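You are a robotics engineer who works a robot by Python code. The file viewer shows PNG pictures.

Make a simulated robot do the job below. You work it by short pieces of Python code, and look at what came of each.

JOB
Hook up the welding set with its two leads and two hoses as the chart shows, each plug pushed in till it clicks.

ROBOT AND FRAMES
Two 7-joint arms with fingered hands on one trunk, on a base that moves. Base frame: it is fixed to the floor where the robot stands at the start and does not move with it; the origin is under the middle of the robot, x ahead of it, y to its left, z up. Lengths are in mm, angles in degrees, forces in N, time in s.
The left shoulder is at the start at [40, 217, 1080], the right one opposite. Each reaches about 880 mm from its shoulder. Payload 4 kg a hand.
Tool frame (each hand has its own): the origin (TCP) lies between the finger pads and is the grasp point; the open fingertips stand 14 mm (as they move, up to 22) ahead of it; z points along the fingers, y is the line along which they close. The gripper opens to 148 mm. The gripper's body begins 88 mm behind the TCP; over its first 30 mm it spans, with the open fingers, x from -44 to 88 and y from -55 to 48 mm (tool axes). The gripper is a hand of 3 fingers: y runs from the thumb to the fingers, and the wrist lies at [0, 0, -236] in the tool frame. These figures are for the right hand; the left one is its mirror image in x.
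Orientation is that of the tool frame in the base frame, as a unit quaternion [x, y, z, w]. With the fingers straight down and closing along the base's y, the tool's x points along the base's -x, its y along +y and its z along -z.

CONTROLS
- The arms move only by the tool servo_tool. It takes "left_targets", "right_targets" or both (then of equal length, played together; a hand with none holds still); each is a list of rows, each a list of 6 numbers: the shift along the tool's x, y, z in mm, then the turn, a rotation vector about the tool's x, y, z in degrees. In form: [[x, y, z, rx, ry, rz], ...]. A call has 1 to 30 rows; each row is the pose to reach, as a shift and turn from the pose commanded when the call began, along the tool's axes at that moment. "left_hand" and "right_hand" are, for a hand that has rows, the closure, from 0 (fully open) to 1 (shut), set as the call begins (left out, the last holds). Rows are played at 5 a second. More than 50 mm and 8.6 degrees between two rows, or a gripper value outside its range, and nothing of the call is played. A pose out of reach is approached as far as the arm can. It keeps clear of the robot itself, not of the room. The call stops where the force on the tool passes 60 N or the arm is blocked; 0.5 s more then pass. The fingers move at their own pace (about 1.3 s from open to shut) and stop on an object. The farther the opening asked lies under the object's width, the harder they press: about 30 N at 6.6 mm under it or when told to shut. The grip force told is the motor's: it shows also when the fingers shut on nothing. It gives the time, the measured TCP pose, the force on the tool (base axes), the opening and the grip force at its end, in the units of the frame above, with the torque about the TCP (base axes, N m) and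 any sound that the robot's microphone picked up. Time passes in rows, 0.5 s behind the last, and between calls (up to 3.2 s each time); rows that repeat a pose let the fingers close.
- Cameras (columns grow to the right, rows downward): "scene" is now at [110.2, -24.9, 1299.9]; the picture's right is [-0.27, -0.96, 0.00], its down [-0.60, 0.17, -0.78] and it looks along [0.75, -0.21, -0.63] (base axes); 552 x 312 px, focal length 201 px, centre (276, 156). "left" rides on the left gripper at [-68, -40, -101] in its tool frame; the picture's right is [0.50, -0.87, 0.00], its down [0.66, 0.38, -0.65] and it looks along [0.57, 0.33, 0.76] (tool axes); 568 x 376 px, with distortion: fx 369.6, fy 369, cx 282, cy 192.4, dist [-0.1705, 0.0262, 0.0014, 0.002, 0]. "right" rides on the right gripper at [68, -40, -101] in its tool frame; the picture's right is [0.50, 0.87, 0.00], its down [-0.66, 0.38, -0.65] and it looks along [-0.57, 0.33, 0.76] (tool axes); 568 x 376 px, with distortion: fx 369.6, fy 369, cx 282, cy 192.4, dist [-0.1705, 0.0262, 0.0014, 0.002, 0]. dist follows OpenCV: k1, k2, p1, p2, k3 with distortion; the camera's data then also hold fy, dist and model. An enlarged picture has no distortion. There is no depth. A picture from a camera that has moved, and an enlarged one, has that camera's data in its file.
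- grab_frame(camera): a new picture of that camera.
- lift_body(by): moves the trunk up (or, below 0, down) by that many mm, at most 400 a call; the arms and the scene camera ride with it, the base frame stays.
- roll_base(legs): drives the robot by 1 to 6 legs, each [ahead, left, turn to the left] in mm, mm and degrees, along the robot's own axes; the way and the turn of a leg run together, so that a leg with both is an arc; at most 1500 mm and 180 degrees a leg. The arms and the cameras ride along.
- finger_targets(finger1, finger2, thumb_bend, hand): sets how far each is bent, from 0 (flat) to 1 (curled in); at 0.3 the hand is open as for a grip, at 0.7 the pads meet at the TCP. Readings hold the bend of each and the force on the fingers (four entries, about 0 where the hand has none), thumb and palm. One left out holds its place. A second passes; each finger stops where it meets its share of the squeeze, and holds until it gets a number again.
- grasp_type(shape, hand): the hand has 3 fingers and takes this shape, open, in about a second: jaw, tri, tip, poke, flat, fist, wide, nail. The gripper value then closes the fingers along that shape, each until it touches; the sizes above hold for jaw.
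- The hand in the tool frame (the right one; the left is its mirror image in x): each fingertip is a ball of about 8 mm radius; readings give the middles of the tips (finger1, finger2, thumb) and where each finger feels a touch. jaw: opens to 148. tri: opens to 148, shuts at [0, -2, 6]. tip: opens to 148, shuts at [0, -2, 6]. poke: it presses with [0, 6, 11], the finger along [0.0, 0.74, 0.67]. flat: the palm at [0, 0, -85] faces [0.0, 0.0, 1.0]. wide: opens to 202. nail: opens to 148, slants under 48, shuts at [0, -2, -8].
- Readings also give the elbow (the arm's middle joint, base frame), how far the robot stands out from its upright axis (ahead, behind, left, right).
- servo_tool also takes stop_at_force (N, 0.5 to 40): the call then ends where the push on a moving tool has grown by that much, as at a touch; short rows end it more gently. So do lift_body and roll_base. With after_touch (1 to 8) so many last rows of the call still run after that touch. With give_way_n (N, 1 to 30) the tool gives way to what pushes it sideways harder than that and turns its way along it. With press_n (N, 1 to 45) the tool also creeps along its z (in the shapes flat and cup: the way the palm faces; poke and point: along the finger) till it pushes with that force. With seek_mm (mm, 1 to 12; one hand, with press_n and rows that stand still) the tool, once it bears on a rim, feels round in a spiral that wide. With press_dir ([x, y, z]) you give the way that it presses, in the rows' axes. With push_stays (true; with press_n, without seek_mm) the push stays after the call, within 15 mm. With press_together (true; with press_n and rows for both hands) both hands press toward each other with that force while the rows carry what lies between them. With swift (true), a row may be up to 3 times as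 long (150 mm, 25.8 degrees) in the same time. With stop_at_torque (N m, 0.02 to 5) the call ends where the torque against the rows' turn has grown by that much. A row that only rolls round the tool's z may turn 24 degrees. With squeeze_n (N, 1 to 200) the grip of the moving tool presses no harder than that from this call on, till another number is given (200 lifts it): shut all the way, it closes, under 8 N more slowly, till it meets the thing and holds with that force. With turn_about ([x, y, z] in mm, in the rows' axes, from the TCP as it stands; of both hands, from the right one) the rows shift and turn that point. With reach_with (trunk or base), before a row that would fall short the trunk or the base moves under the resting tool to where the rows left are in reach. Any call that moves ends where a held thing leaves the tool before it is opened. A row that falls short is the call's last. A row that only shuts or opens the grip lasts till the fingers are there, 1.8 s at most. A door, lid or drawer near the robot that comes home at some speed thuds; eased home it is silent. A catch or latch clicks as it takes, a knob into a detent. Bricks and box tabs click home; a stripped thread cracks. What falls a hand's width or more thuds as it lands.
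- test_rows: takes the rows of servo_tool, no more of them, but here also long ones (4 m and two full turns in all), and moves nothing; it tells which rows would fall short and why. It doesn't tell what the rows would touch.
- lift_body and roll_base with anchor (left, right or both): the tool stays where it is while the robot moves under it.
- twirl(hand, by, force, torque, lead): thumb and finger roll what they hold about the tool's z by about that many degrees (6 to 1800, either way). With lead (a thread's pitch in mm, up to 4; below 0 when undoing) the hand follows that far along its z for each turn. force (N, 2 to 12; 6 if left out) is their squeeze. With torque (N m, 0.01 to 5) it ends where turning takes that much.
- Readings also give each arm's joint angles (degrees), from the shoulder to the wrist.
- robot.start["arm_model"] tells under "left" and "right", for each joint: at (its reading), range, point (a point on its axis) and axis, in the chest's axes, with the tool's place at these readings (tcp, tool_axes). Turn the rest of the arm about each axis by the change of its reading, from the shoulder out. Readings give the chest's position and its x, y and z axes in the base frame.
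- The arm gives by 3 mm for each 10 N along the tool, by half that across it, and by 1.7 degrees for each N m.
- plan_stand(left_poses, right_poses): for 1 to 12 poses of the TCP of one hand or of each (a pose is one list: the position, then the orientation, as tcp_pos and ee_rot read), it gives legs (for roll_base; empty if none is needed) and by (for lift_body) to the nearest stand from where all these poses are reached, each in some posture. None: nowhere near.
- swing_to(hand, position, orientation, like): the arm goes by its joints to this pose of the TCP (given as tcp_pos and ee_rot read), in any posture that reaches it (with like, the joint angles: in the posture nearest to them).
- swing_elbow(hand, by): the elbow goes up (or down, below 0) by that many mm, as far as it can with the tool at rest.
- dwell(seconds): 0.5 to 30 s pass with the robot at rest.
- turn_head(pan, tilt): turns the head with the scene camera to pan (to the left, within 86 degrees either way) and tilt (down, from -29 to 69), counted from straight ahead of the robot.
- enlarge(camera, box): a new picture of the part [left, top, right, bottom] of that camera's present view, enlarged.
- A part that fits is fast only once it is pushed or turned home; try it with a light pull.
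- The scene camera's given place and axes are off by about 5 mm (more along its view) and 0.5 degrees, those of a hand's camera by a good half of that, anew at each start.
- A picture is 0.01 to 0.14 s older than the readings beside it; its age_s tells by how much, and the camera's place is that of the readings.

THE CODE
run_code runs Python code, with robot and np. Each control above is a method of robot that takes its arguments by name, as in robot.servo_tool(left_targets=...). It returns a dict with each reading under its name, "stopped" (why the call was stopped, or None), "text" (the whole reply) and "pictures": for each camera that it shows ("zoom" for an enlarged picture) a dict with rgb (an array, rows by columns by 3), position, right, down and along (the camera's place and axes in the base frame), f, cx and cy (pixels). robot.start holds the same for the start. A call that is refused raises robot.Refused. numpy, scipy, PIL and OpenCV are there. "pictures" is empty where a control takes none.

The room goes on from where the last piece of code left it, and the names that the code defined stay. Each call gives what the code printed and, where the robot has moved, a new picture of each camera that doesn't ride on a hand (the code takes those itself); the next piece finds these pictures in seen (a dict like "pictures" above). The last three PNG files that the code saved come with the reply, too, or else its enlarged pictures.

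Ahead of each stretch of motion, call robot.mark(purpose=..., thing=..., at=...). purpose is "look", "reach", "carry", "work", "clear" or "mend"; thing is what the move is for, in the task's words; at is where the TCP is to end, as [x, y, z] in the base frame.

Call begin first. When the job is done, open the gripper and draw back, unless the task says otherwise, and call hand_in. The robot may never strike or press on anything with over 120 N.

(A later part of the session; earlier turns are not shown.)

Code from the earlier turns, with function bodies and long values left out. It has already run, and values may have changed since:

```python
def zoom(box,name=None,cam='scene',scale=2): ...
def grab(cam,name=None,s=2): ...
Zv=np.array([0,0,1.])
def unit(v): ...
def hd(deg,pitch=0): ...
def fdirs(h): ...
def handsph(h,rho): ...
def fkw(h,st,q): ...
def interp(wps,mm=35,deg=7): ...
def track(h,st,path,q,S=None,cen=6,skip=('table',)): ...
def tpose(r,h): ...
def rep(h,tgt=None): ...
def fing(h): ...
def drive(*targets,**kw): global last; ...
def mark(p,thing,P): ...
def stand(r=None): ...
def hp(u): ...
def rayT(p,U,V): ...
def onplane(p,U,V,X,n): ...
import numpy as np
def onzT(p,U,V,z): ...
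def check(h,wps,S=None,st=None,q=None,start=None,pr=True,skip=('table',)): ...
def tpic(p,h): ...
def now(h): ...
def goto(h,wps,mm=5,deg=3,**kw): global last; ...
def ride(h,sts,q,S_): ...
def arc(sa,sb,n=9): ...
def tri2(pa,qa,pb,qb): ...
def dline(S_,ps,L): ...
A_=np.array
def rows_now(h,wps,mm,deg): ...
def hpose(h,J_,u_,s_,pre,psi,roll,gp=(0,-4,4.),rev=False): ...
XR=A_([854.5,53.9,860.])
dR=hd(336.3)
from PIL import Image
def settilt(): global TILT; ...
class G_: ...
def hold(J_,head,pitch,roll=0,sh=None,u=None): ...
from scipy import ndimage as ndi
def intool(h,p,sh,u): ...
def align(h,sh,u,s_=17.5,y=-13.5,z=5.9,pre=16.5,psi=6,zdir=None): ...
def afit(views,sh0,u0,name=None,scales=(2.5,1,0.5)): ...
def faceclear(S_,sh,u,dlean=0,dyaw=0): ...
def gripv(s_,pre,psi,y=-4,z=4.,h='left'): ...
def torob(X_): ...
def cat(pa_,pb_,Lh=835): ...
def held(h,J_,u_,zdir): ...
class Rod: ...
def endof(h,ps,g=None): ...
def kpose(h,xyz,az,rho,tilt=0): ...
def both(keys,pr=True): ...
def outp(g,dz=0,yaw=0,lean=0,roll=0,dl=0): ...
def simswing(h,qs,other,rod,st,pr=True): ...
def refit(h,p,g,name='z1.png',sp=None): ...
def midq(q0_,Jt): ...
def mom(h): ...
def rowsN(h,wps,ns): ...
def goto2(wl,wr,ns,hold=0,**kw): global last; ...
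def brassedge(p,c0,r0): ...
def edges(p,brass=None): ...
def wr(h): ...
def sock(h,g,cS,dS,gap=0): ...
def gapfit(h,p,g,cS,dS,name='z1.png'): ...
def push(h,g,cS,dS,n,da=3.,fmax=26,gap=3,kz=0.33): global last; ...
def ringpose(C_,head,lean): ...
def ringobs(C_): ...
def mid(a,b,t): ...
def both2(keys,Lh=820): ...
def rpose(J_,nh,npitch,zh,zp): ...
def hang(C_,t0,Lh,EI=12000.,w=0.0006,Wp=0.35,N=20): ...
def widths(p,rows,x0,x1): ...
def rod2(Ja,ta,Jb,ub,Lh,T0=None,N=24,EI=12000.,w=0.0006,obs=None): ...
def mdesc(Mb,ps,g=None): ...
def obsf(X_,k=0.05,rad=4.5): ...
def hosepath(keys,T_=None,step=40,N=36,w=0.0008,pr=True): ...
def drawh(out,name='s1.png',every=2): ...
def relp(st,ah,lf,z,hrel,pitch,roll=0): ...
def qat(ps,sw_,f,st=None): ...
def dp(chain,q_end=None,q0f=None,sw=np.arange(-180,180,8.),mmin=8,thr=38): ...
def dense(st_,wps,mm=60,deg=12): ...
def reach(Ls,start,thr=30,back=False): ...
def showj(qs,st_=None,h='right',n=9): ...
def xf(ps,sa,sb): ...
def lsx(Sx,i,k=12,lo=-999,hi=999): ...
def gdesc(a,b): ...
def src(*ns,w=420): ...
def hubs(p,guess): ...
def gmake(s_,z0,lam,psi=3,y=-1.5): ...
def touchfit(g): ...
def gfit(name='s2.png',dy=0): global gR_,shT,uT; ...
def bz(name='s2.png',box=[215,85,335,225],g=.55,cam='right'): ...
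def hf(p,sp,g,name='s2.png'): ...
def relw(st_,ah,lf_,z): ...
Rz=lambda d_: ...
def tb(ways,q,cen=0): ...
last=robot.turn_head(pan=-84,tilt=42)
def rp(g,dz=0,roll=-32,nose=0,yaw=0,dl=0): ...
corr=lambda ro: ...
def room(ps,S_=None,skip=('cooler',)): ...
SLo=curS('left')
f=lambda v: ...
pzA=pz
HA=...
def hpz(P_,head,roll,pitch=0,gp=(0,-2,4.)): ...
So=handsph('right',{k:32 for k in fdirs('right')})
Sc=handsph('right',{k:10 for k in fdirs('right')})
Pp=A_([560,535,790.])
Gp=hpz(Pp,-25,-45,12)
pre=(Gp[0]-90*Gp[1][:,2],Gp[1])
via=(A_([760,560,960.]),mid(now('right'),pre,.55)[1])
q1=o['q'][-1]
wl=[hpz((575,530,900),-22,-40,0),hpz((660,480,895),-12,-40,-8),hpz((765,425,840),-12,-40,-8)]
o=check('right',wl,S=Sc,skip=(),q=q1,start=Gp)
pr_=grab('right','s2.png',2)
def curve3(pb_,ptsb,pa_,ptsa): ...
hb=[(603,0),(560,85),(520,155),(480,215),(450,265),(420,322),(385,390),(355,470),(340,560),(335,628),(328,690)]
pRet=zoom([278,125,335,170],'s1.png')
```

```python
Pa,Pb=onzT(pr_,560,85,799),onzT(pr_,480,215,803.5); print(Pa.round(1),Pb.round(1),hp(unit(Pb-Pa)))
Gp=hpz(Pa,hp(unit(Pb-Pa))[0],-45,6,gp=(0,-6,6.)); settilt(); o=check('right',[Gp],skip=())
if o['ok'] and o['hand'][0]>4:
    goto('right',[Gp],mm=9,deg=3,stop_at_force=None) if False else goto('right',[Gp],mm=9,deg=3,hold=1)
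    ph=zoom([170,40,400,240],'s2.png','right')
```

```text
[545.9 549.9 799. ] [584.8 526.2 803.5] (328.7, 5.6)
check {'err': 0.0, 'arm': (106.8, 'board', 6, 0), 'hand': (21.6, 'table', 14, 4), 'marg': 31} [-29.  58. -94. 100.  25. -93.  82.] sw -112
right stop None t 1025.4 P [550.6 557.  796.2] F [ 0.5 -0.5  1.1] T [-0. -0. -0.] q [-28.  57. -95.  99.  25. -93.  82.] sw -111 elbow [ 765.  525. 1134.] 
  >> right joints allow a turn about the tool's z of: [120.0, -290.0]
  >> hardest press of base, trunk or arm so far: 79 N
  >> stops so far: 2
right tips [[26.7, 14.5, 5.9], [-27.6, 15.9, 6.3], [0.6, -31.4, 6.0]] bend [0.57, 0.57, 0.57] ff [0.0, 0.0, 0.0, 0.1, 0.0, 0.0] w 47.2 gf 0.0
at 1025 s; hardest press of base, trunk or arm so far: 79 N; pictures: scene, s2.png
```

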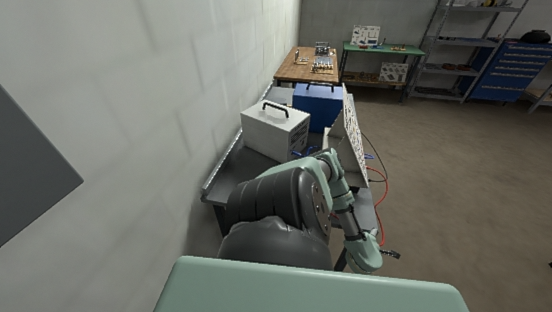

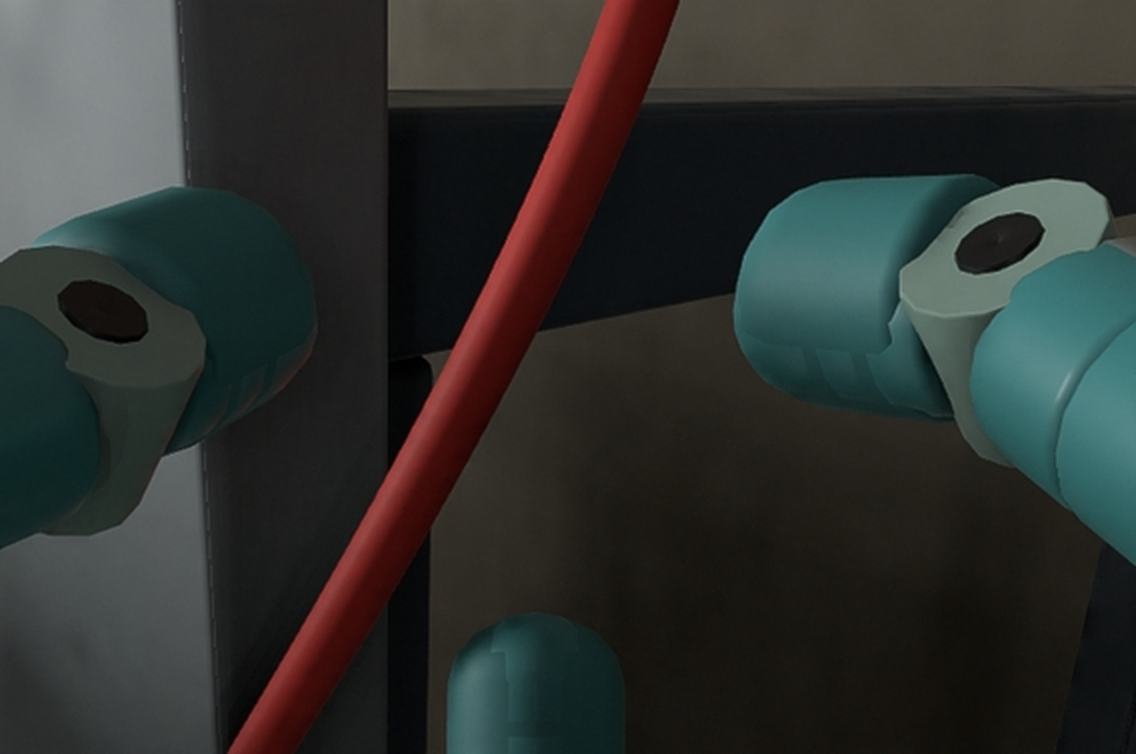

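```python
hc=[(642,0),(600,120),(555,220),(505,320),(450,425),(395,525),(330,635)]
P_,R_=tpic(ph,'right'); hb2=[(625,-45)]+hb[:7]
for q_,c in zip(hc,curve3(ph,hc,pr_,hb2)): print(q_,c[0].round(1),(R_.T@(c[0]-P_)).round(1),round(c[1],1),c[2])
```

```text
(642, 0) [511.5 575.9 808.1] [ 40.8 -15.4  -7.2] 8.0 0
(600, 120) [515.9 572.  805.5] [ 35.3 -13.9  -4.1] 0.0 1
(555, 220) [523.4 569.2 806.8] [ 27.3 -13.2  -5.4] 0.0 13
(505, 320) [532.3 563.4 805.8] [ 16.9 -11.9  -3.7] 0.1 21
(450, 425) [546.  549.4 798.3] [-1.1 -8.7  6.5] 0.2 30
(395, 525) [556.9 544.9 801.3] [-13.   -8.7   4. ] 0.2 39
(330, 635) [567.8 542.9 808.1] [-24.   -9.9  -2.6] 0.1 49
at 1025 s; hardest press of base, trunk or arm so far: 79 N; pictures: none, as the robot has not moved
```

```python
def angw(p,c,dirn,hw):
    "angular width of the red hose at display point c"
    n=unit(A_([-dirn[1],dirn[0]],float)); t=unit(A_(dirn,float)); im=p['rgb'].astype(float); red=(im[...,0]-im[...,1])/(im[...,0]+im[...,1]+8); out=[]
    for k in np.linspace(-.6,.6,7)*hw:
        s=np.arange(-hw,hw,.2); X_=A_(c,float)+k*t+s[:,None]*n; v=ndi.map_coordinates(im[...,0]-im[...,1],[X_[:,1]/2-.25,X_[:,0]/2-.25],order=1)
        i=np.where(v>0.45*np.percentile(v,60 if False else 85))[0]; m=(i[0]+i[-1])//2; e=[]
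        for j,sg in ((i[0],1),(i[-1],-1)):
            w=int(hw*5*.16); ins=v[j+sg*w]; o_=v[np.clip(j-sg*w*2,0,len(v)-1)]; seg=np.arange(j-sg*w*2,j+sg*w,sg); seg=seg[(seg>=0)&(seg<len(v))]; e.append(X_[seg[np.argmax(v[seg]>(ins+o_)/2)]])
        a,b=unit(rayT(p,*e[0])[1]),unit(rayT(p,*e[1])[1]); out.append((np.arccos(a@b),*((e[0]+e[1])/2)))
    return np.median([o[0] for o in out]),np.mean([o[1:] for o in out],0)
o_=rayT(pr_,450,265)[0]; Ds=[]
for c,dr in (((450,265),(-30,52)),((420,322),(-30,58)),((385,390),(-30,68))):
    w,cc=angw(pr_,c,dr,26); rg=np.linalg.norm(onzT(pr_,*cc,804.5)-o_); Ds.append(w*rg); print('D',round(w*rg,2),round(rg))
for D_ in (np.mean(Ds[:2]),):
  for c in hc[1:]:
    w,cc=angw(ph,c,(-52,102),70); o2,d2=rayT(ph,*cc); X_=o2+unit(d2)*D_/w; print(c,X_.round(1),(R_.T@(X_-P_)).round(1))
```

```text
D 6.91 226
D 6.97 250
D 6.91 287
(600, 120) [518.4 547.9 776.9] [24.  -6.4 30.9]
(555, 220) [528.1 546.6 781.3] [14.5 -6.1 25.7]
(505, 320) [538.9 542.3 783.5] [ 2.9 -5.4 23.7]
(450, 425) [550.8 538.  787.1] [-9.8 -5.3 20.4]
(395, 525) [562.3 534.4 791.9] [-22.   -5.6  15.9]
(330, 635) [577.1 527.7 795.8] [-38.4  -5.8  13. ]
at 1025 s; hardest press of base, trunk or arm so far: 79 N; pictures: none, as the robot has not moved
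```

```python
Pa=A_([539,542.3,783.8]); uh=unit(A_([562.3,534.4,791.9])-A_([518.4,547.9,776.9])); print(hp(uh))
Gp=hpz(Pa,hp(uh)[0],-45,hp(uh)[1],gp=(0,-6,7.)); settilt(); o=check('right',[Gp],skip=())
if o['ok'] and o['hand'][0]>3:
    goto('right',[Gp],mm=5,deg=3,hold=1)
    ph=zoom([170,40,400,240],'s2.png','right'); P_,R_=tpic(ph,'right')
    im=ph['rgb'].astype(float); rm=(im[...,0]>1.7*im[...,1])&(im[...,0]>40); zs=[]
    for y in (110,140,170,200,230):
        xs=np.where(rm[y])[0]; c=(2*np.median(xs),2*y); w,cc=angw(ph,c,(-52,90),75); o2,d2=rayT(ph,*cc); X_=R_.T@(o2+unit(d2)*6.93/w-P_); zs.append(X_); print(c,X_.round(1))
```

```text
(342.9, 18.1)
check {'err': 0.0, 'arm': (117.8, 'board', 6, 0), 'hand': (9.5, 'table', 14, 3), 'marg': 31} [ -35.   47.  -94.   85.   15. -108.   94.] sw -101
right stop None t 1027.3 P [542.1 549.6 784.4] F [0.  0.5 0.8] T [ 0.  0. -0.] q [ -34.   47.  -96.   85.   16. -107.   95.] sw -100 elbow [ 716.  562. 1108.] 
  >> right joints allow a turn about the tool's z of: [110.0, -300.0]
  >> hardest press of base, trunk or arm so far: 79 N
  >> stops so far: 2
right tips [[26.7, 14.5, 5.9], [-27.6, 15.9, 6.3], [0.6, -31.4, 6.0]] bend [0.57, 0.57, 0.57] ff [0.1, 0.0, 0.1, 0.0, 0.0, 0.0] w 47.2 gf 0.0
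(np.float64(609.0), 220) [23.3 -5.3 10.2]
(np.float64(578.0), 280) [17.2 -5.   9.3]
(np.float64(545.0), 340) [10.  -4.4  9.8]
(np.float64(509.0), 400) [ 2.6 -4.2  9.5]
(np.float64(469.0), 460) [-4.2 -4.9  7.1]
at 1027 s; hardest press of base, trunk or arm so far: 79 N; pictures: scene, s2.png
```

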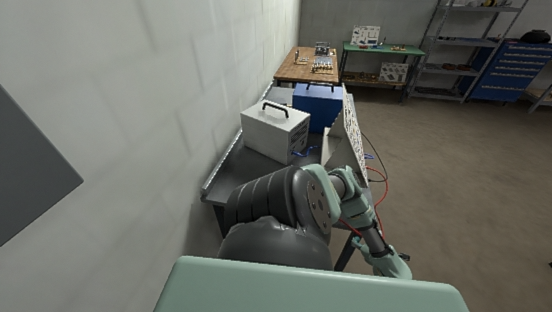

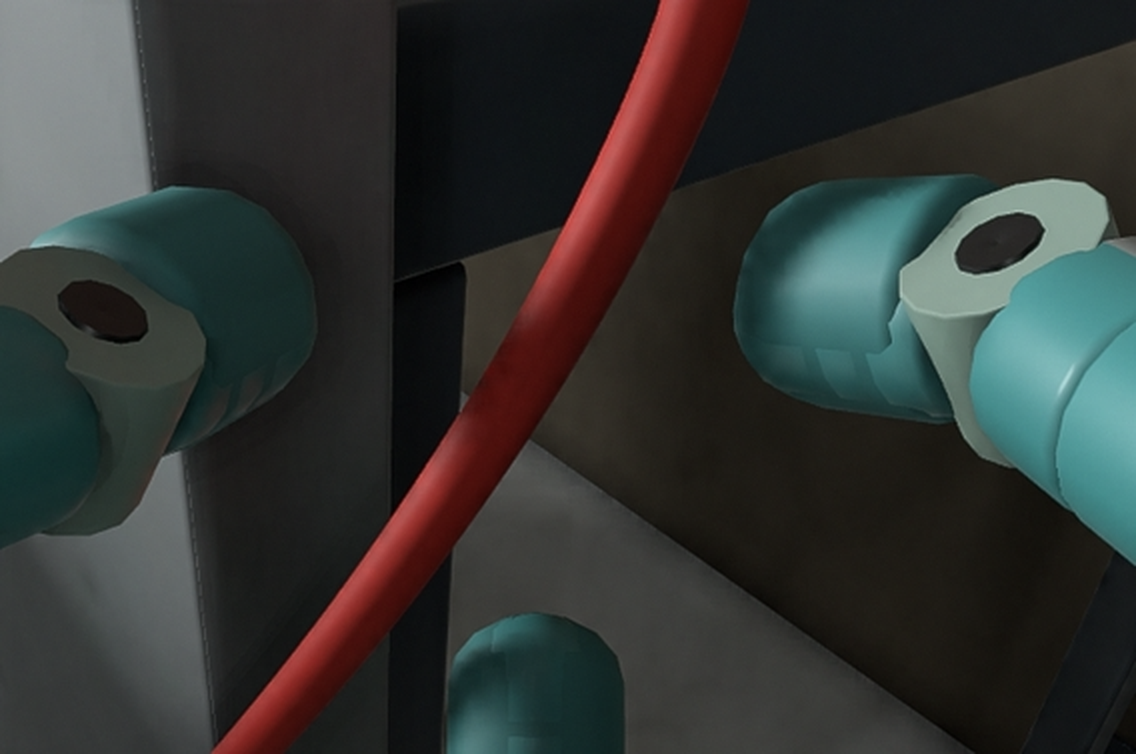

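```python
last=robot.servo_tool(right_targets=[[0,0,2,0,0,0]]*5,right_hand=1.0,squeeze_n=22); rep('right'); fing('right')
ph=zoom([170,40,400,240],'s2.png','right')
```

```text
right stop None t 1028.8 P [540.3 547.4 782.8] F [-1.1  0.9 -0.2] T [-0.  0. -0.] q [ -34.   47.  -96.   84.   15. -106.   95.] sw -100 elbow [ 716.  562. 1106.] 
  >> left_mean force: [-0.1, -0.15, 0.0]
  >> right_mean force: [0.03, 0.13, 0.01]
  >> right joints allow a turn about the tool's z of: [110.0, -300.0]
  >> hardest press of base, trunk or arm so far: 79 N
  >> stops so far: 2
right tips [[11.6, 6.2, 6.8], [-11.0, 5.2, 7.1], [1.0, -13.1, 7.2]] bend [0.67, 0.67, 0.68] ff [0.1, 0.0, 0.1, 0.1, 0.1, 0.0] w 5.1 gf 0.0
at 1029 s; hardest press of base, trunk or arm so far: 79 N; pictures: scene, s2.png
```

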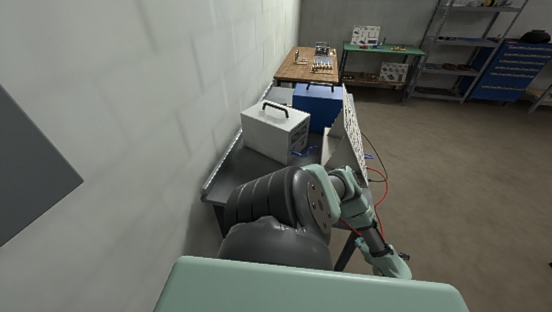

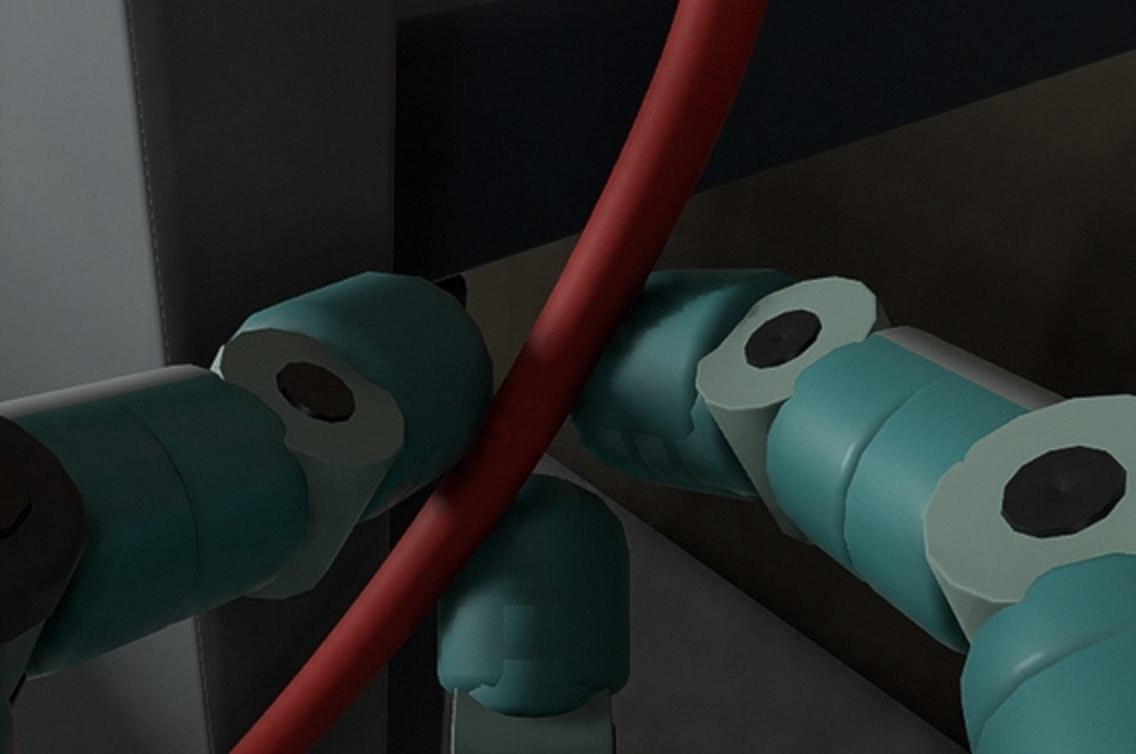

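```python
settilt(); wl=[hpz((545,545,850),-17,-42,10),hpz((575,525,915),-15,-40,0),hpz((660,480,900),-12,-40,-8),hpz((755,430,845),-12,-40,-10)]
o=check('right',wl,S=Sc,skip=())
ph=zoom([170,40,400,240],'s2.png','right')
if o['ok']:
    mark('mend','red water hose, lift its loop over the table corner',wl[1][0])
    goto('right',wl[:2],mm=12,deg=3)
    ps_=grab('scene'); pz=zoom([300,150,420,270],'s1.png'); pr_=grab('right','s2.png',2)
```

```text
check {'err': 0.0, 'arm': (82.8, 'board', 17, 9), 'hand': (19.1, 'table', 14, 0), 'marg': 23} [ -6.  85. -93. 107.  32. -66.  24.] sw -166
right stop None t 1032.1 P [575.4 528.7 917.1] F [-0.5  0.3 -0.5] T [ 0.  0. -0.] q [ -35.   72. -102.  119.   11. -105.   82.] sw -109 elbow [ 794.  481. 1222.] 
  >> right joints allow a turn about the tool's z of: [100.0, -280.0]
  >> hardest press of base, trunk or arm so far: 79 N
  >> stops so far: 2
right tips [[4.1, 6.8, 5.2], [-4.5, 5.6, 5.1], [0.1, -7.3, 4.5]] bend [0.71, 0.71, 0.69] ff [0.1, 0.0, 0.1, 0.1, 0.0, 0.0] w 1.2 gf 22.2
at 1032 s; hardest press of base, trunk or arm so far: 79 N; pictures: scene, s1.png, s2.png
```

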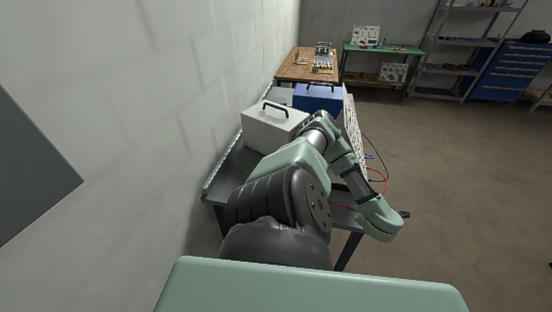

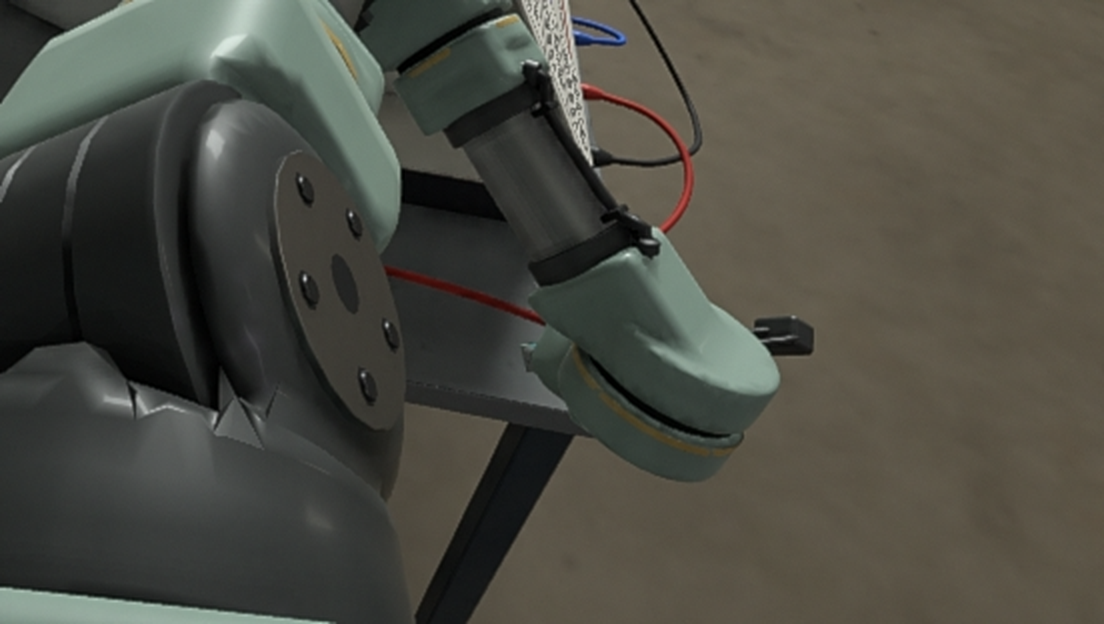

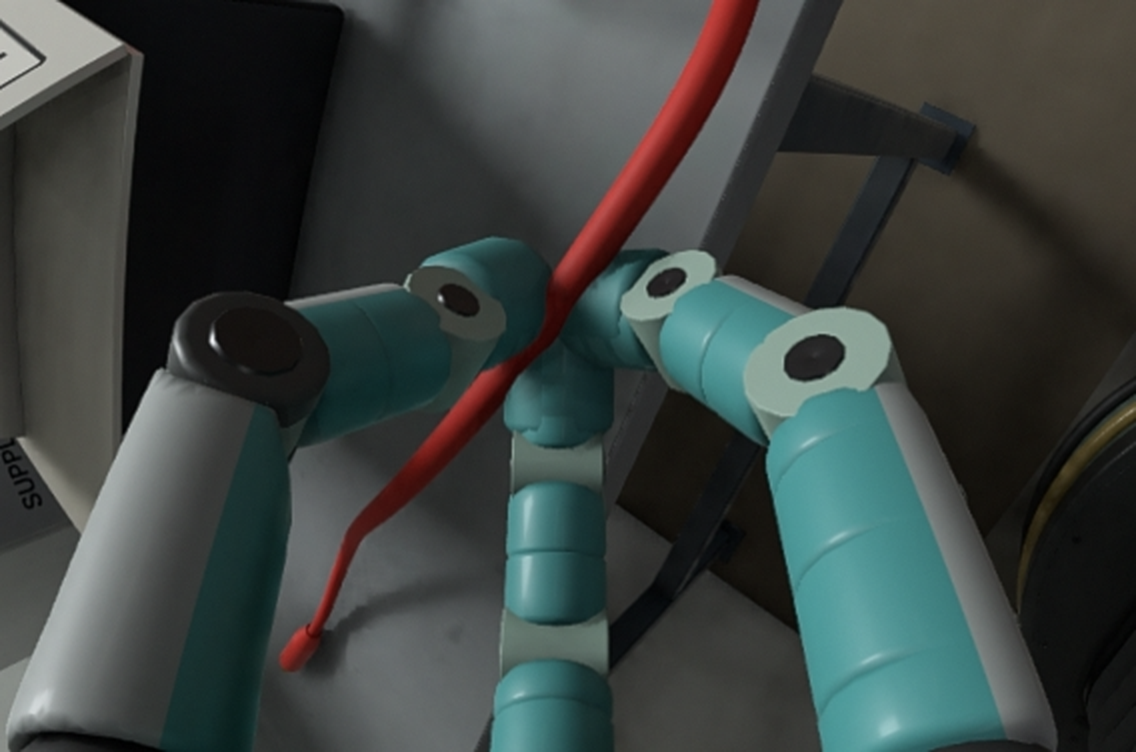

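```python
settilt(); o=check('right',wl[2:],S=Sc,skip=())
if o['ok']:
    mark('mend','red water hose, lay it on the table beside the torch box',wl[3][0])
    goto('right',wl[2:3],mm=8,deg=3,stop_at_force=4) if False else goto('right',wl[2:3],mm=12,deg=3)
    print(wr('right')[0].round(1)); pz=zoom([300,150,420,270],'s1.png'); pr_=grab('right','s2.png',2)
```

```text
check {'err': 0.0, 'arm': (84.3, 'board', 17, 0), 'hand': (22.9, 'chartbase', 18, 14), 'marg': 23} [ -9.  85. -91. 107.  32. -66.  24.] sw -166
right stop None t 1034.5 P [661.8 482.6 900.6] F [-0.2  0.3 -0.2] T [-0.  0. -0.] q [-24.  85. -96. 120.  16. -82.  52.] sw -136 elbow [ 854.  465. 1266.] 
  >> right joints allow a turn about the tool's z of: [110.0, -230.0]
  >> hardest press of base, trunk or arm so far: 79 N
  >> stops so far: 2
right tips [[4.1, 6.8, 5.2], [-4.5, 5.6, 5.1], [0.1, -7.3, 4.5]] bend [0.71, 0.71, 0.69] ff [0.1, 0.0, 0.0, 0.0, 0.0, 0.0] w 1.2 gf 22.2
[-0.2  0.3 -0.2]
at 1035 s; hardest press of base, trunk or arm so far: 79 N; pictures: scene, s1.png, s2.png
```

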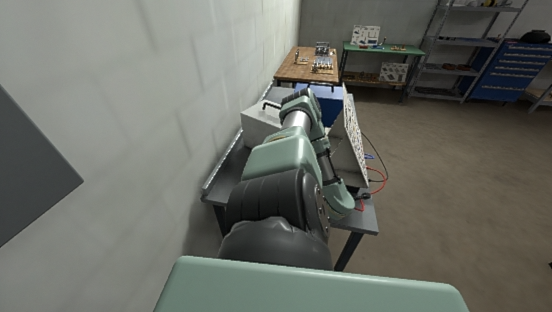

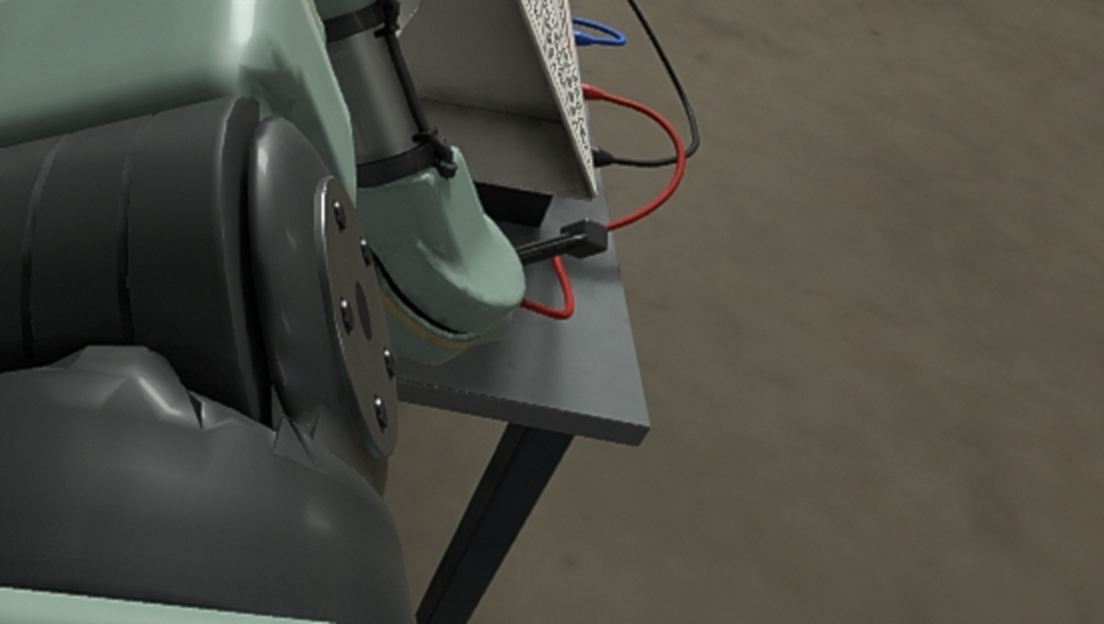

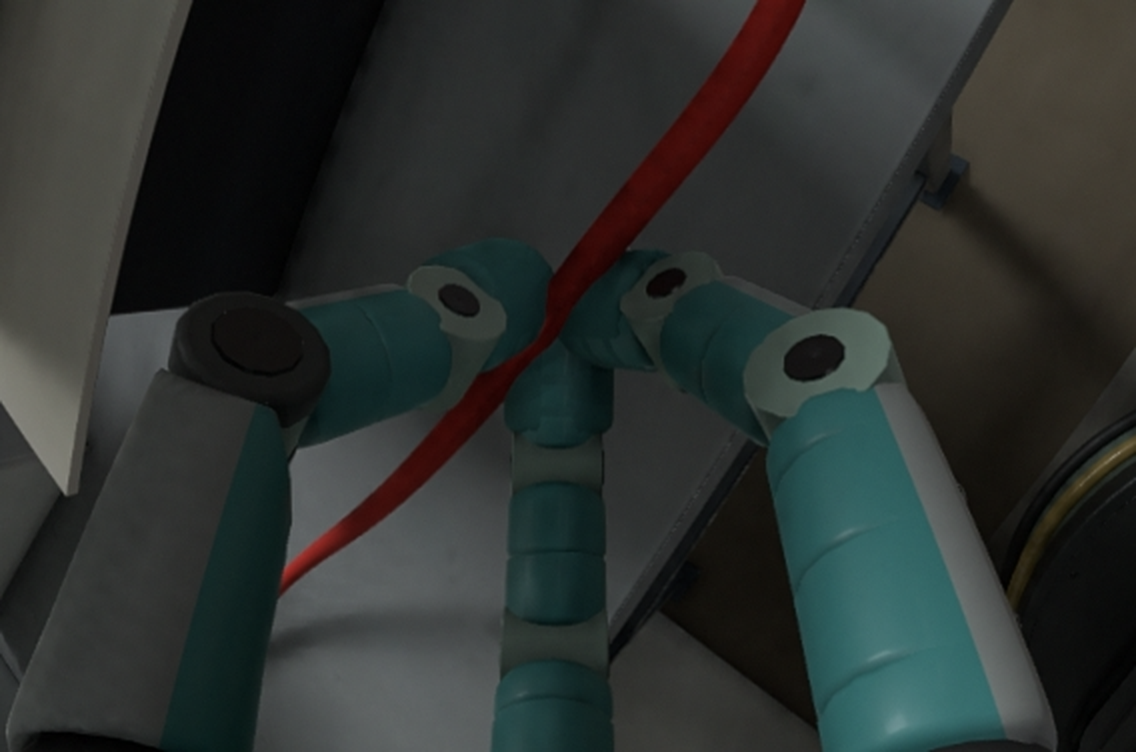

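```python
settilt(); wl2=[hpz((690,465,865),-4,-40,-8),hpz((715,452,826),0,-40,-5)]
o=check('right',wl2,S=So,skip=())
if o['ok'] and o['hand'][0]>2:
    mark('mend','red water hose, lay it on the table beside the torch box',wl2[1][0])
    goto('right',wl2,mm=9,deg=3)
    print(wr('right')[0].round(1)); pz=zoom([300,150,420,270],'s1.png'); pr_=grab('right','s2.png',2)
```

```text
check {'err': 0.2, 'arm': (104.1, 'board', 17, 7), 'hand': (0.5, 'table', 7, 7), 'marg': 25} [-19.  77. -93. 106.  12. -79.  42.] sw -143
at 1035 s; hardest press of base, trunk or arm so far: 79 N; pictures: none, as the robot has not moved
```

```python
wl2=[hpz((690,465,865),-4,-38,-8),hpz((715,452,829),0,-35,-5)]
o=check('right',wl2,S=So,skip=())
if o['ok'] and o['hand'][0]>2:
    mark('mend','red water hose, lay it on the table beside the torch box',wl2[1][0])
    goto('right',wl2,mm=9,deg=3)
    print(wr('right')[0].round(1)); pz=zoom([300,150,420,270],'s1.png'); pr_=grab('right','s2.png',2)
```

```text
check {'err': 0.2, 'arm': (102.5, 'board', 18, 7), 'hand': (4.7, 'table', 7, 7), 'marg': 25} [-20.  80. -94. 107.   6. -71.  42.] sw -144
right stop None t 1037.5 P [714.2 456.9 829.3] F [-0.5  0.7  0.5] T [-0.   0.  -0.1] q [-20.  80. -94. 106.   7. -72.  42.] sw -144 elbow [ 850.  471. 1238.] 
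  >> right joints allow a turn about the tool's z of: [130.0, -230.0]
  >> hardest press of base, trunk or arm so far: 79 N
  >> stops so far: 2
right tips [[4.1, 6.8, 5.2], [-4.5, 5.6, 5.1], [0.1, -7.3, 4.5]] bend [0.71, 0.71, 0.69] ff [0.1, 0.1, 0.0, 0.1, 0.0, 0.0] w 0.8 gf 22.1
[-0.5  0.7  0.5]
at 1037 s; hardest press of base, trunk or arm so far: 79 N; pictures: scene, s1.png, s2.png
```

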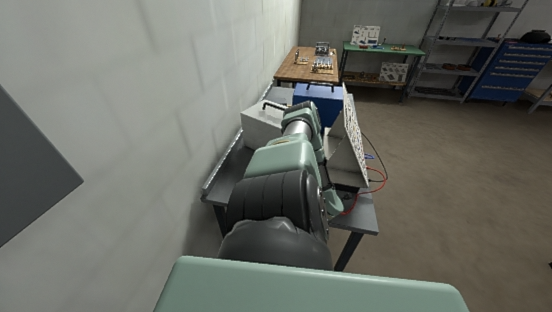

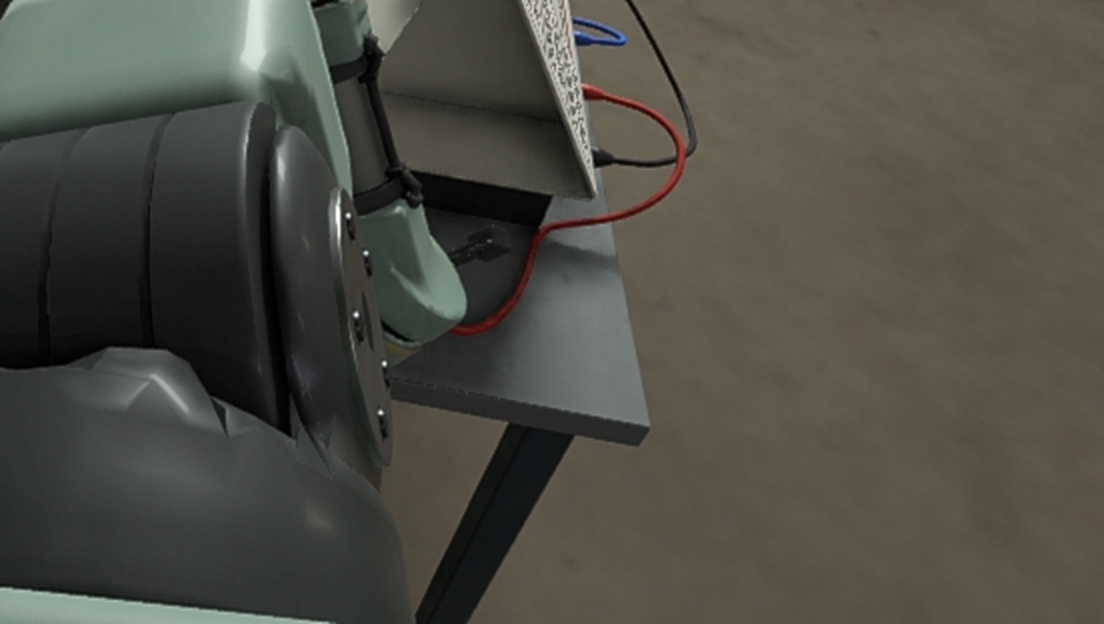

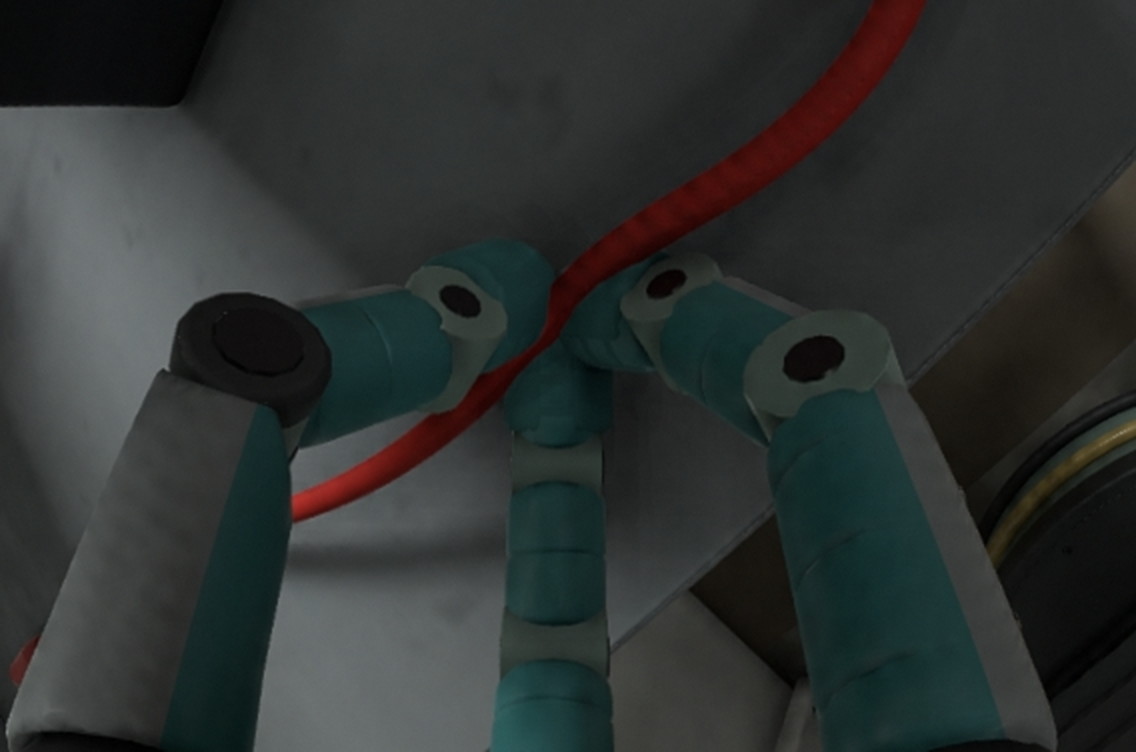

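```python
print([onzT(pr_,*q_).round(0) for q_ in ((22,660,809),(297,507,815),(380,470,822),(760,165,820),(900,10,812))])
p1=zoom([0,270,100,376],None,'right'); Image.fromarray((255*(p1['rgb']/255.)**.5).astype('uint8')).save('s2.png')
```

```text
[array([1093.,  313.,  809.]), array([810., 423., 815.]), array([772., 440., 822.]), array([672., 464., 820.]), array([640., 465., 812.])]
at 1037 s; hardest press of base, trunk or arm so far: 79 N; pictures: s2.png
```

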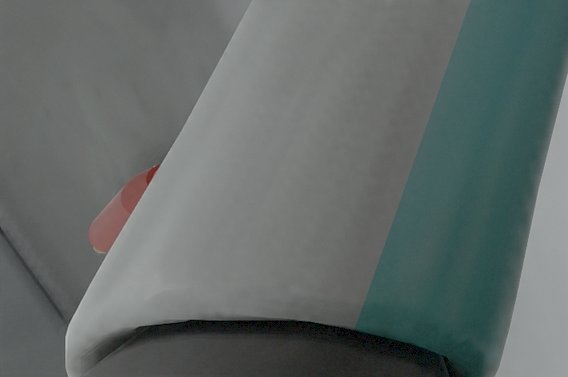

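```python
settilt(); P0,R0=now('right')
up1=(P0-45*R0[:,2],R0); up2=hpz((800,470,915),-5,-22,0)
o=check('right',[up1,up2],S=So,skip=())
if o['ok']:
    mark('clear','red water hose',up2[0])
    rows=[[0,0,0,0,0,0]]*2+rows_now('right',[up1,up2],14,4)
    last=robot.servo_tool(right_targets=rows,right_hand=0.72); rep('right'); fing('right')
    pz=zoom([300,150,420,270],'s1.png'); pr_=grab('right','s2.png',2)
```

```text
check {'err': 0.2, 'arm': (105.4, 'board', 18, 0), 'hand': (14.7, 'table', 7, 0), 'marg': 23} [-17. 102. -90. 121.  -6. -47.  42.] sw -160
right stop None t 1041.4 P [800.4 475.1 918.8] F [ 0.3 -0.1  1.3] T [-0. -0.  0.] q [-15. 102. -92. 122.  -7. -48.  44.] sw -159 elbow [ 893.  465. 1374.] 
  >> right joints allow a turn about the tool's z of: [220.0, -230.0]
  >> hardest press of base, trunk or arm so far: 79 N
  >> stops so far: 2
right tips [[25.8, 13.7, 6.4], [-24.6, 15.0, 5.6], [-0.2, -29.4, 6.1]] bend [0.59, 0.59, 0.58] ff [0.0, 0.0, 0.0, 0.0, 0.0, 0.0] w 42.3 gf 0.0
at 1041 s; hardest press of base, trunk or arm so far: 79 N; pictures: scene, s1.png, s2.png
```

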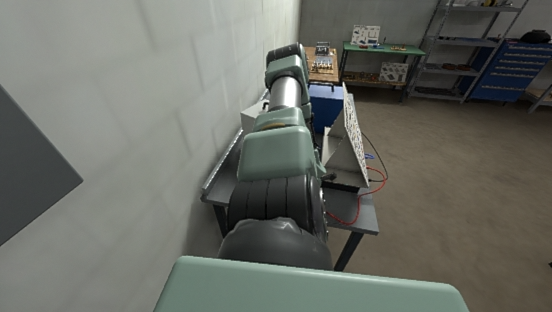

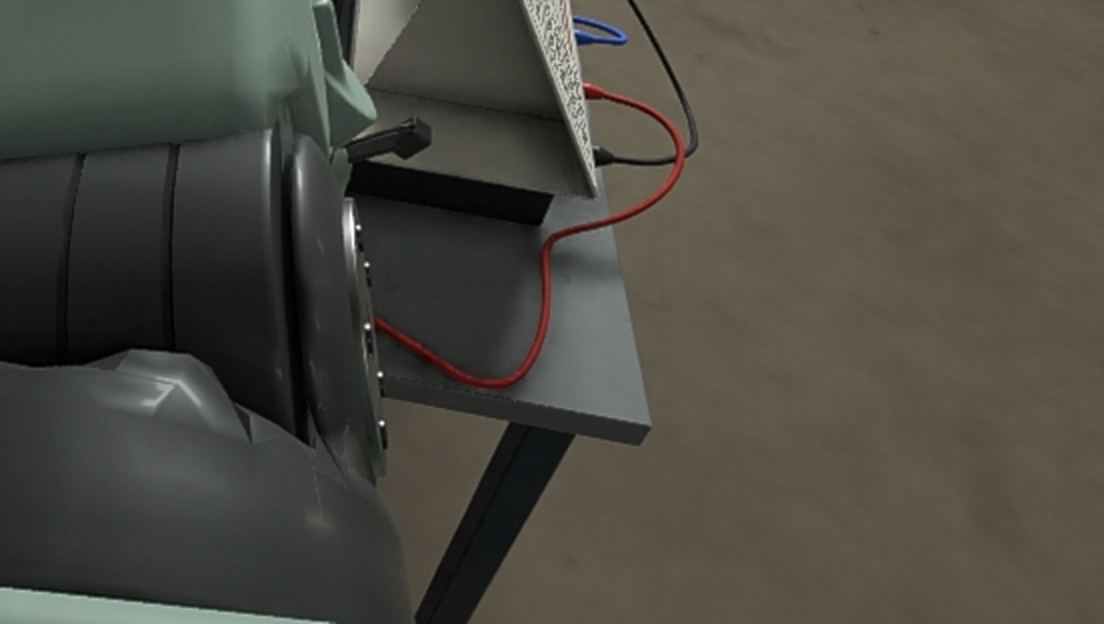

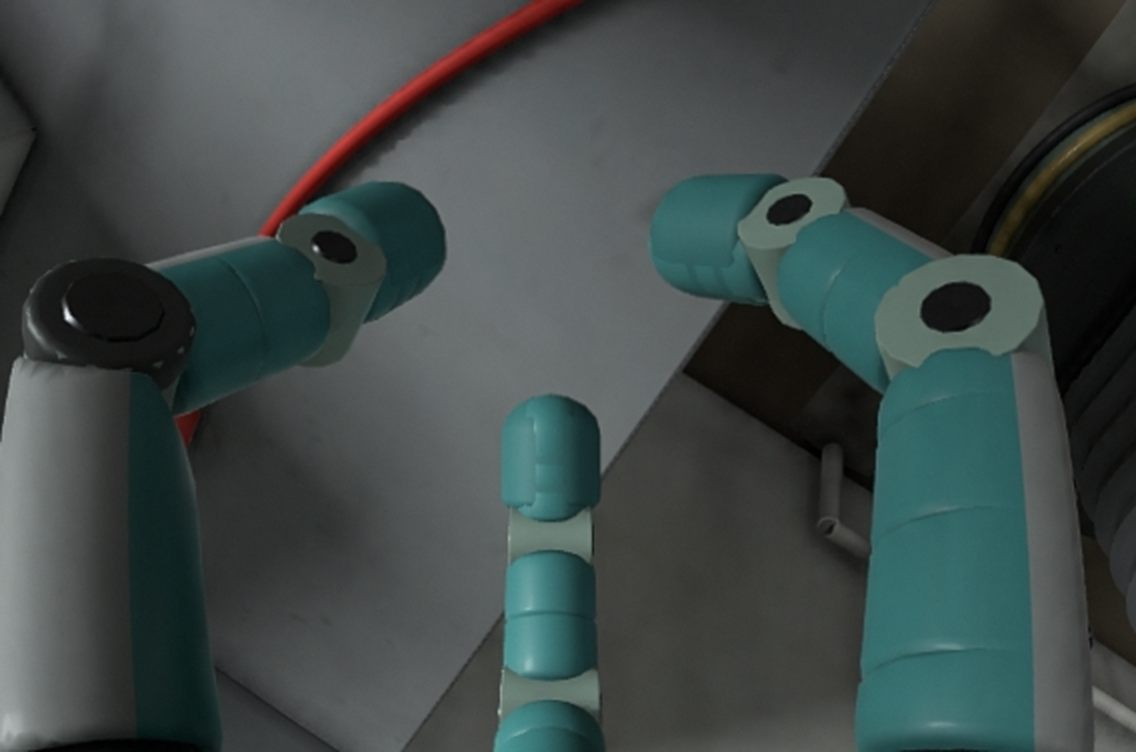

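```python
print([onzT(pr_,*q_).round(0) for q_ in ((186,425,809),(270,228,805),(330,160,805),(430,78,805),(550,5,805))])
print('cooler corner',onzT(pr_,36,131,801).round(0))
bl=[(365,378),(420,398),(472,418),(520,433),(555,420),(572,385),(580,345),(600,322),(650,305),(705,295),(742,308)]
for q_ in bl[2:]: print(q_,[onzT(pRet,*q_,z).round(0).tolist() for z in (830,860,890)])
print('RETURN seen',onplane(pRet,501,246,XR,dR).round(1))
```

```text
[array([1023.,  325.,  809.]), array([896., 345., 805.]), array([856., 362., 805.]), array([811., 388., 805.]), array([773., 415., 805.])]
cooler corner [925. 201. 801.]
(472, 418) [[855.0, 135.0, 830.0], [854.0, 171.0, 860.0], [852.0, 208.0, 890.0]]
(520, 433) [[835.0, 140.0, 830.0], [835.0, 176.0, 860.0], [834.0, 213.0, 890.0]]
(555, 420) [[822.0, 129.0, 830.0], [822.0, 165.0, 860.0], [822.0, 202.0, 890.0]]
(572, 385) [[818.0, 105.0, 830.0], [818.0, 143.0, 860.0], [818.0, 180.0, 890.0]]
(580, 345) [[817.0, 78.0, 830.0], [817.0, 117.0, 860.0], [817.0, 156.0, 890.0]]
(600, 322) [[810.0, 60.0, 830.0], [810.0, 100.0, 860.0], [811.0, 140.0, 890.0]]
(650, 305) [[790.0, 44.0, 830.0], [792.0, 84.0, 860.0], [793.0, 124.0, 890.0]]
(705, 295) [[768.0, 31.0, 830.0], [770.0, 72.0, 860.0], [772.0, 113.0, 890.0]]
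(742, 308) [[752.0, 37.0, 830.0], [755.0, 78.0, 860.0], [758.0, 118.0, 890.0]]
RETURN seen [854.9  54.9 858.2]
at 1041 s; hardest press of base, trunk or arm so far: 79 N; pictures: none, as the robot has not moved
```

```python
shT,uT=gmake(-12,6,-2,0,-1); Sh=handsph('right',{k:8 for k in fdirs('right')})
BL=[A_(v,float) for v in ((899,154,860),(854,171,860),(835,176,860),(822,165,860),(817,125,865),(810,100,860),(791,70,850),(769,45,840),(752,40,830))]
def tipp(tip,head,pitch,roll): u_=hd(head,pitch); return hold(A_(tip,float)-64*u_,head,pitch,roll)
pick=hold((1000,328,809),-8,0,0)
way=[hold((995,325,860),-12,0,-8),hold((905,290,905),-40,0,-20),hold((830,200,915),-58,-3,-28),hold((800,125,905),-52,-8,-30),tipp(XR-7*dR+5*Zv,-40,-6,-30),rp(16,0,-30,yaw=-8),rp(7,0,-30),rp(0,0,-30)]
for w in way: print(w[0].round(0),room(w,Sh),dline(Sh,w,BL))
q0_=A_(last['right_joint angles']); TILT=np.eye(3)
for sR in ((850,940,2),(880,940,2),(880,940,8),(880,940,-6),(850,900,2)):
    sR=(*sR,1331.); P_,R_=fkw('right',sR,q0_); q=q0_; out=[]
    for w in [(pick[0]+70*Zv,pick[1]),pick]+way:
        o=track('right',sR,interp([(P_,R_),w],15,5),q,S=Sh,cen=0); q=o['q'][-1]; P_,R_=w; out.append('m%d a%d h%d'%(o['marg'],o['arm'][0],o['hand'][0])+('!' if o['err']>1 else ''))
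    print(sR,out,q.round(0).astype(int).tolist())
settilt()
```

```text
[984. 329. 866.] 49table7/face96 (np.float64(157.2), 18)
[898. 300. 910.] 93table7/face74 (np.float64(126.6), 16)
[827. 212. 920.] 54torch16/face4 (np.float64(53.1), 7)
[796. 136. 911.] 26torch16/face-1 (np.float64(34.1), 8)
[793. 108. 878.] 25torch16/face-2 (np.float64(4.4), 8)
[792.  97. 865.] 23torch4/face14 (np.float64(-5.3), 8)
[795.  84. 865.] 19torch4/face15 (np.float64(-4.4), 7)
[801.  81. 865.] 26torch4/face8 (np.float64(-2.2), 0)
(850, 940, 2, 1331.0) ['m23 a109 h37', 'm3 a99 h76', 'm3 a109 h81', 'm5 a142 h69', 'm7 a70 h4', 'm45 a43 h-1', 'm52 a12 h-2', 'm48 a13 h1', 'm38 a23 h14', 'm40 a21 h8'] [-26, 86, -76, 54, -33, 9, 55]
(880, 940, 2, 1331.0) ['m23 a128 h62', 'm3 a100 h76', 'm3 a109 h81', 'm3 a142 h69', 'm7 a70 h4', 'm5 a43 h-1', 'm4 a12 h-2', 'm3 a13 h1', 'm3 a23 h14', 'm5 a21 h8'] [-61, 83, -37, 52, -38, 10, 54]
(880, 940, 8, 1331.0) ['m25 a128 h76', 'm44 a100 h76', 'm33 a109 h81', 'm33 a142 h69', 'm26 a70 h4', 'm24 a43 h-1', 'm25 a12 h-2', 'm8 a13 h1', 'm4 a23 h14', 'm6 a21 h8'] [-60, 78, -49, 48, 18, 11, 6]
(880, 940, -6, 1331.0) ['m10 a66 h6', 'm3 a100 h76', 'm9 a109 h81', 'm8 a142 h69', 'm11 a70 h4', 'm31 a43 h-1', 'm33 a12 h-2', 'm29 a13 h1', 'm28 a23 h14', 'm29 a21 h8'] [-37, 87, -46, 56, -87, 19, 87]
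(850, 900, 2, 1331.0) ['m22 a109 h27', 'm3 a100 h76', 'm17 a109 h81', 'm26 a143 h69', 'm6 a70 h4', 'm23 a43 h-1', 'm35 a12 h-2', 'm31 a13 h1', 'm33 a23 h14', 'm36 a21 h8'] [-30, 91, -73, 69, 37, -5, -5]
at 1041 s; hardest press of base, trunk or arm so far: 79 N; pictures: none, as the robot has not moved
```

```python
def plan(lam,ro1,ro2,sRs,cen=3,pr=True):
    global shT,uT,TILT
    shT,uT=gmake(-12,6,lam,0,-1); pick=hold((1000,328,809),-8,0,0)
    way=[hold((995,325,860),-12,0,-5),hold((900,285,905),-38,0,ro1),hold((830,195,915),-55,0,ro1),hold((806,125,900),-50,-3,ro2),tipp(XR-7*dR+4*Zv,-38,-3,ro2),rp(16,0,ro2,yaw=-8),rp(7,0,ro2),rp(0,0,ro2)]
    print(lam,ro1,ro2,[room(w,Sh) for w in way[1:]])
    TILT=np.eye(3)
    for sR in sRs:
        sR=(*sR,1331.); P_,R_=fkw('right',sR,q0_); q=q0_; out=[]
        for w in [(pick[0]+70*Zv,pick[1]),pick]+way:
            o=track('right',sR,interp([(P_,R_),w],15,5),q,S=Sh,cen=cen); q=o['q'][-1]; P_,R_=w; out.append('m%d a%d%s'%(o['marg'],o['arm'][0],o['arm'][1][:2])+('!' if o['err']>1 else ''))
        print('  ',sR,out,q.round(0).astype(int).tolist())
    settilt(); return pick,way
for lam,r1,r2 in ((7,-15,-22),(10,-20,-28)): plan(lam,r1,r2,((850,940,5),(880,940,8),(850,910,8)))
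```

```text
7 -15 -22 ['75ribL32/face76', '45ribL32/face33', '24torch17/face20', '12torch18/face27', '13torch18/face32', '10torch5/face30', '17torch5/face23']
   (850, 940, 5, 1331.0) ['m23 a119co', 'm36 a91co', 'm39 a98co', 'm32 a128co', 'm27 a104co', 'm13 a70co', 'm3 a54co', 'm13 a57co', 'm20 a63co', 'm24 a59co'] [-8, 80, -123, 45, 70, 36, -37]
   (880, 940, 8, 1331.0) ['m25 a120co', 'm30 a90co', 'm33 a98co', 'm34 a128co', 'm5 a102bo', 'm3 a66bo', 'm4 a25bo', 'm6 a7bo', 'm10 a7bo', 'm13 a16bo'] [117, 132, -134, 38, -104, 46, 25]
   (850, 910, 8, 1331.0) ['m23 a119co', 'm36 a90co', 'm33 a98co', 'm27 a128co', 'm19 a104co', 'm3 a70co', 'm3 a54co', 'm12 a57co', 'm17 a63co', 'm22 a59co'] [-9, 82, -125, 57, 86, 38, -54]
10 -20 -28 ['78ribL32/face80', '41ribL32/face33', '26torch17/face21', '14torch18/face30', '13torch4/face35', '7torch21/face32', '13torch21/face25']
   (850, 940, 5, 1331.0) ['m23 a117co', 'm26 a89co', 'm36 a97co', 'm29 a130co', 'm31 a105co', 'm39 a61co', 'm3 a52co', 'm9 a57co', 'm15 a66co', 'm21 a63co'] [-2, 82, -126, 54, -69, -31, 132]
   (880, 940, 8, 1331.0) ['m25 a117co', 'm38 a89co', 'm38 a97co', 'm30 a130co', 'm25 a105co', 'm21 a61co', 'm21 a52co', 'm27 a57co', 'm31 a66co', 'm32 a63co'] [-25, 76, -114, 49, -64, -39, 140]
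   (850, 910, 8, 1331.0) ['m23 a117co', 'm36 a89co', 'm32 a97co', 'm23 a130co', 'm26 a105co', 'm35 a61co', 'm22 a52co', 'm23 a57co', 'm26 a66co', 'm29 a63co'] [-12, 83, -118, 64, -54, -35, 120]
at 1041 s; hardest press of base, trunk or arm so far: 79 N; pictures: none, as the robot has not moved
```

```python
settilt(); sW=stand(); qr=A_(last['right_joint angles']); ql=A_(last['left_joint angles'])
sts=arc(sW,(862,925,8,sW[3]),6); rl=ride('left',sts,ql,SLo); rr_=ride('right',sts,qr,So); print(min(min(x[0][0],x[1][0]) for x in rl)); [print(x) for x in rr_]
if min(min(x[0][0],x[1][0]) for x in rr_)>30:
    mark('reach','red water hose, right behind its plug',A_([988,330,812.]))
    drive((865,893,8)); settilt(); print(last['stopped'],tpose(last,'right')[0].round(0))
    pr_=grab('right','s2.png',2)
```

```text
172.0
((136.3, 'board'), (47.1, 'chartbase'), [798.0, 474.0, 918.0])
((126.0, 'board'), (56.1, 'chartbase'), [818.0, 443.0, 918.0])
((123.4, 'board'), (55.3, 'chartbase'), [838.0, 411.0, 918.0])
((127.3, 'board'), (56.6, 'chartbase'), [859.0, 380.0, 918.0])
((137.4, 'board'), (73.3, 'chartbase'), [879.0, 348.0, 918.0])
((154.2, 'board'), (67.4, 'cooler'), [900.0, 317.0, 918.0])
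stand [ 858.8  896.6    8.1 1328.1] None chest [ 862.8  897.1 1328.1] [-0.0007, 0.0041, 1.0] []
None [900. 332. 918.]
at 1044 s; hardest press of base, trunk or arm so far: 79 N; pictures: scene, s2.png
```

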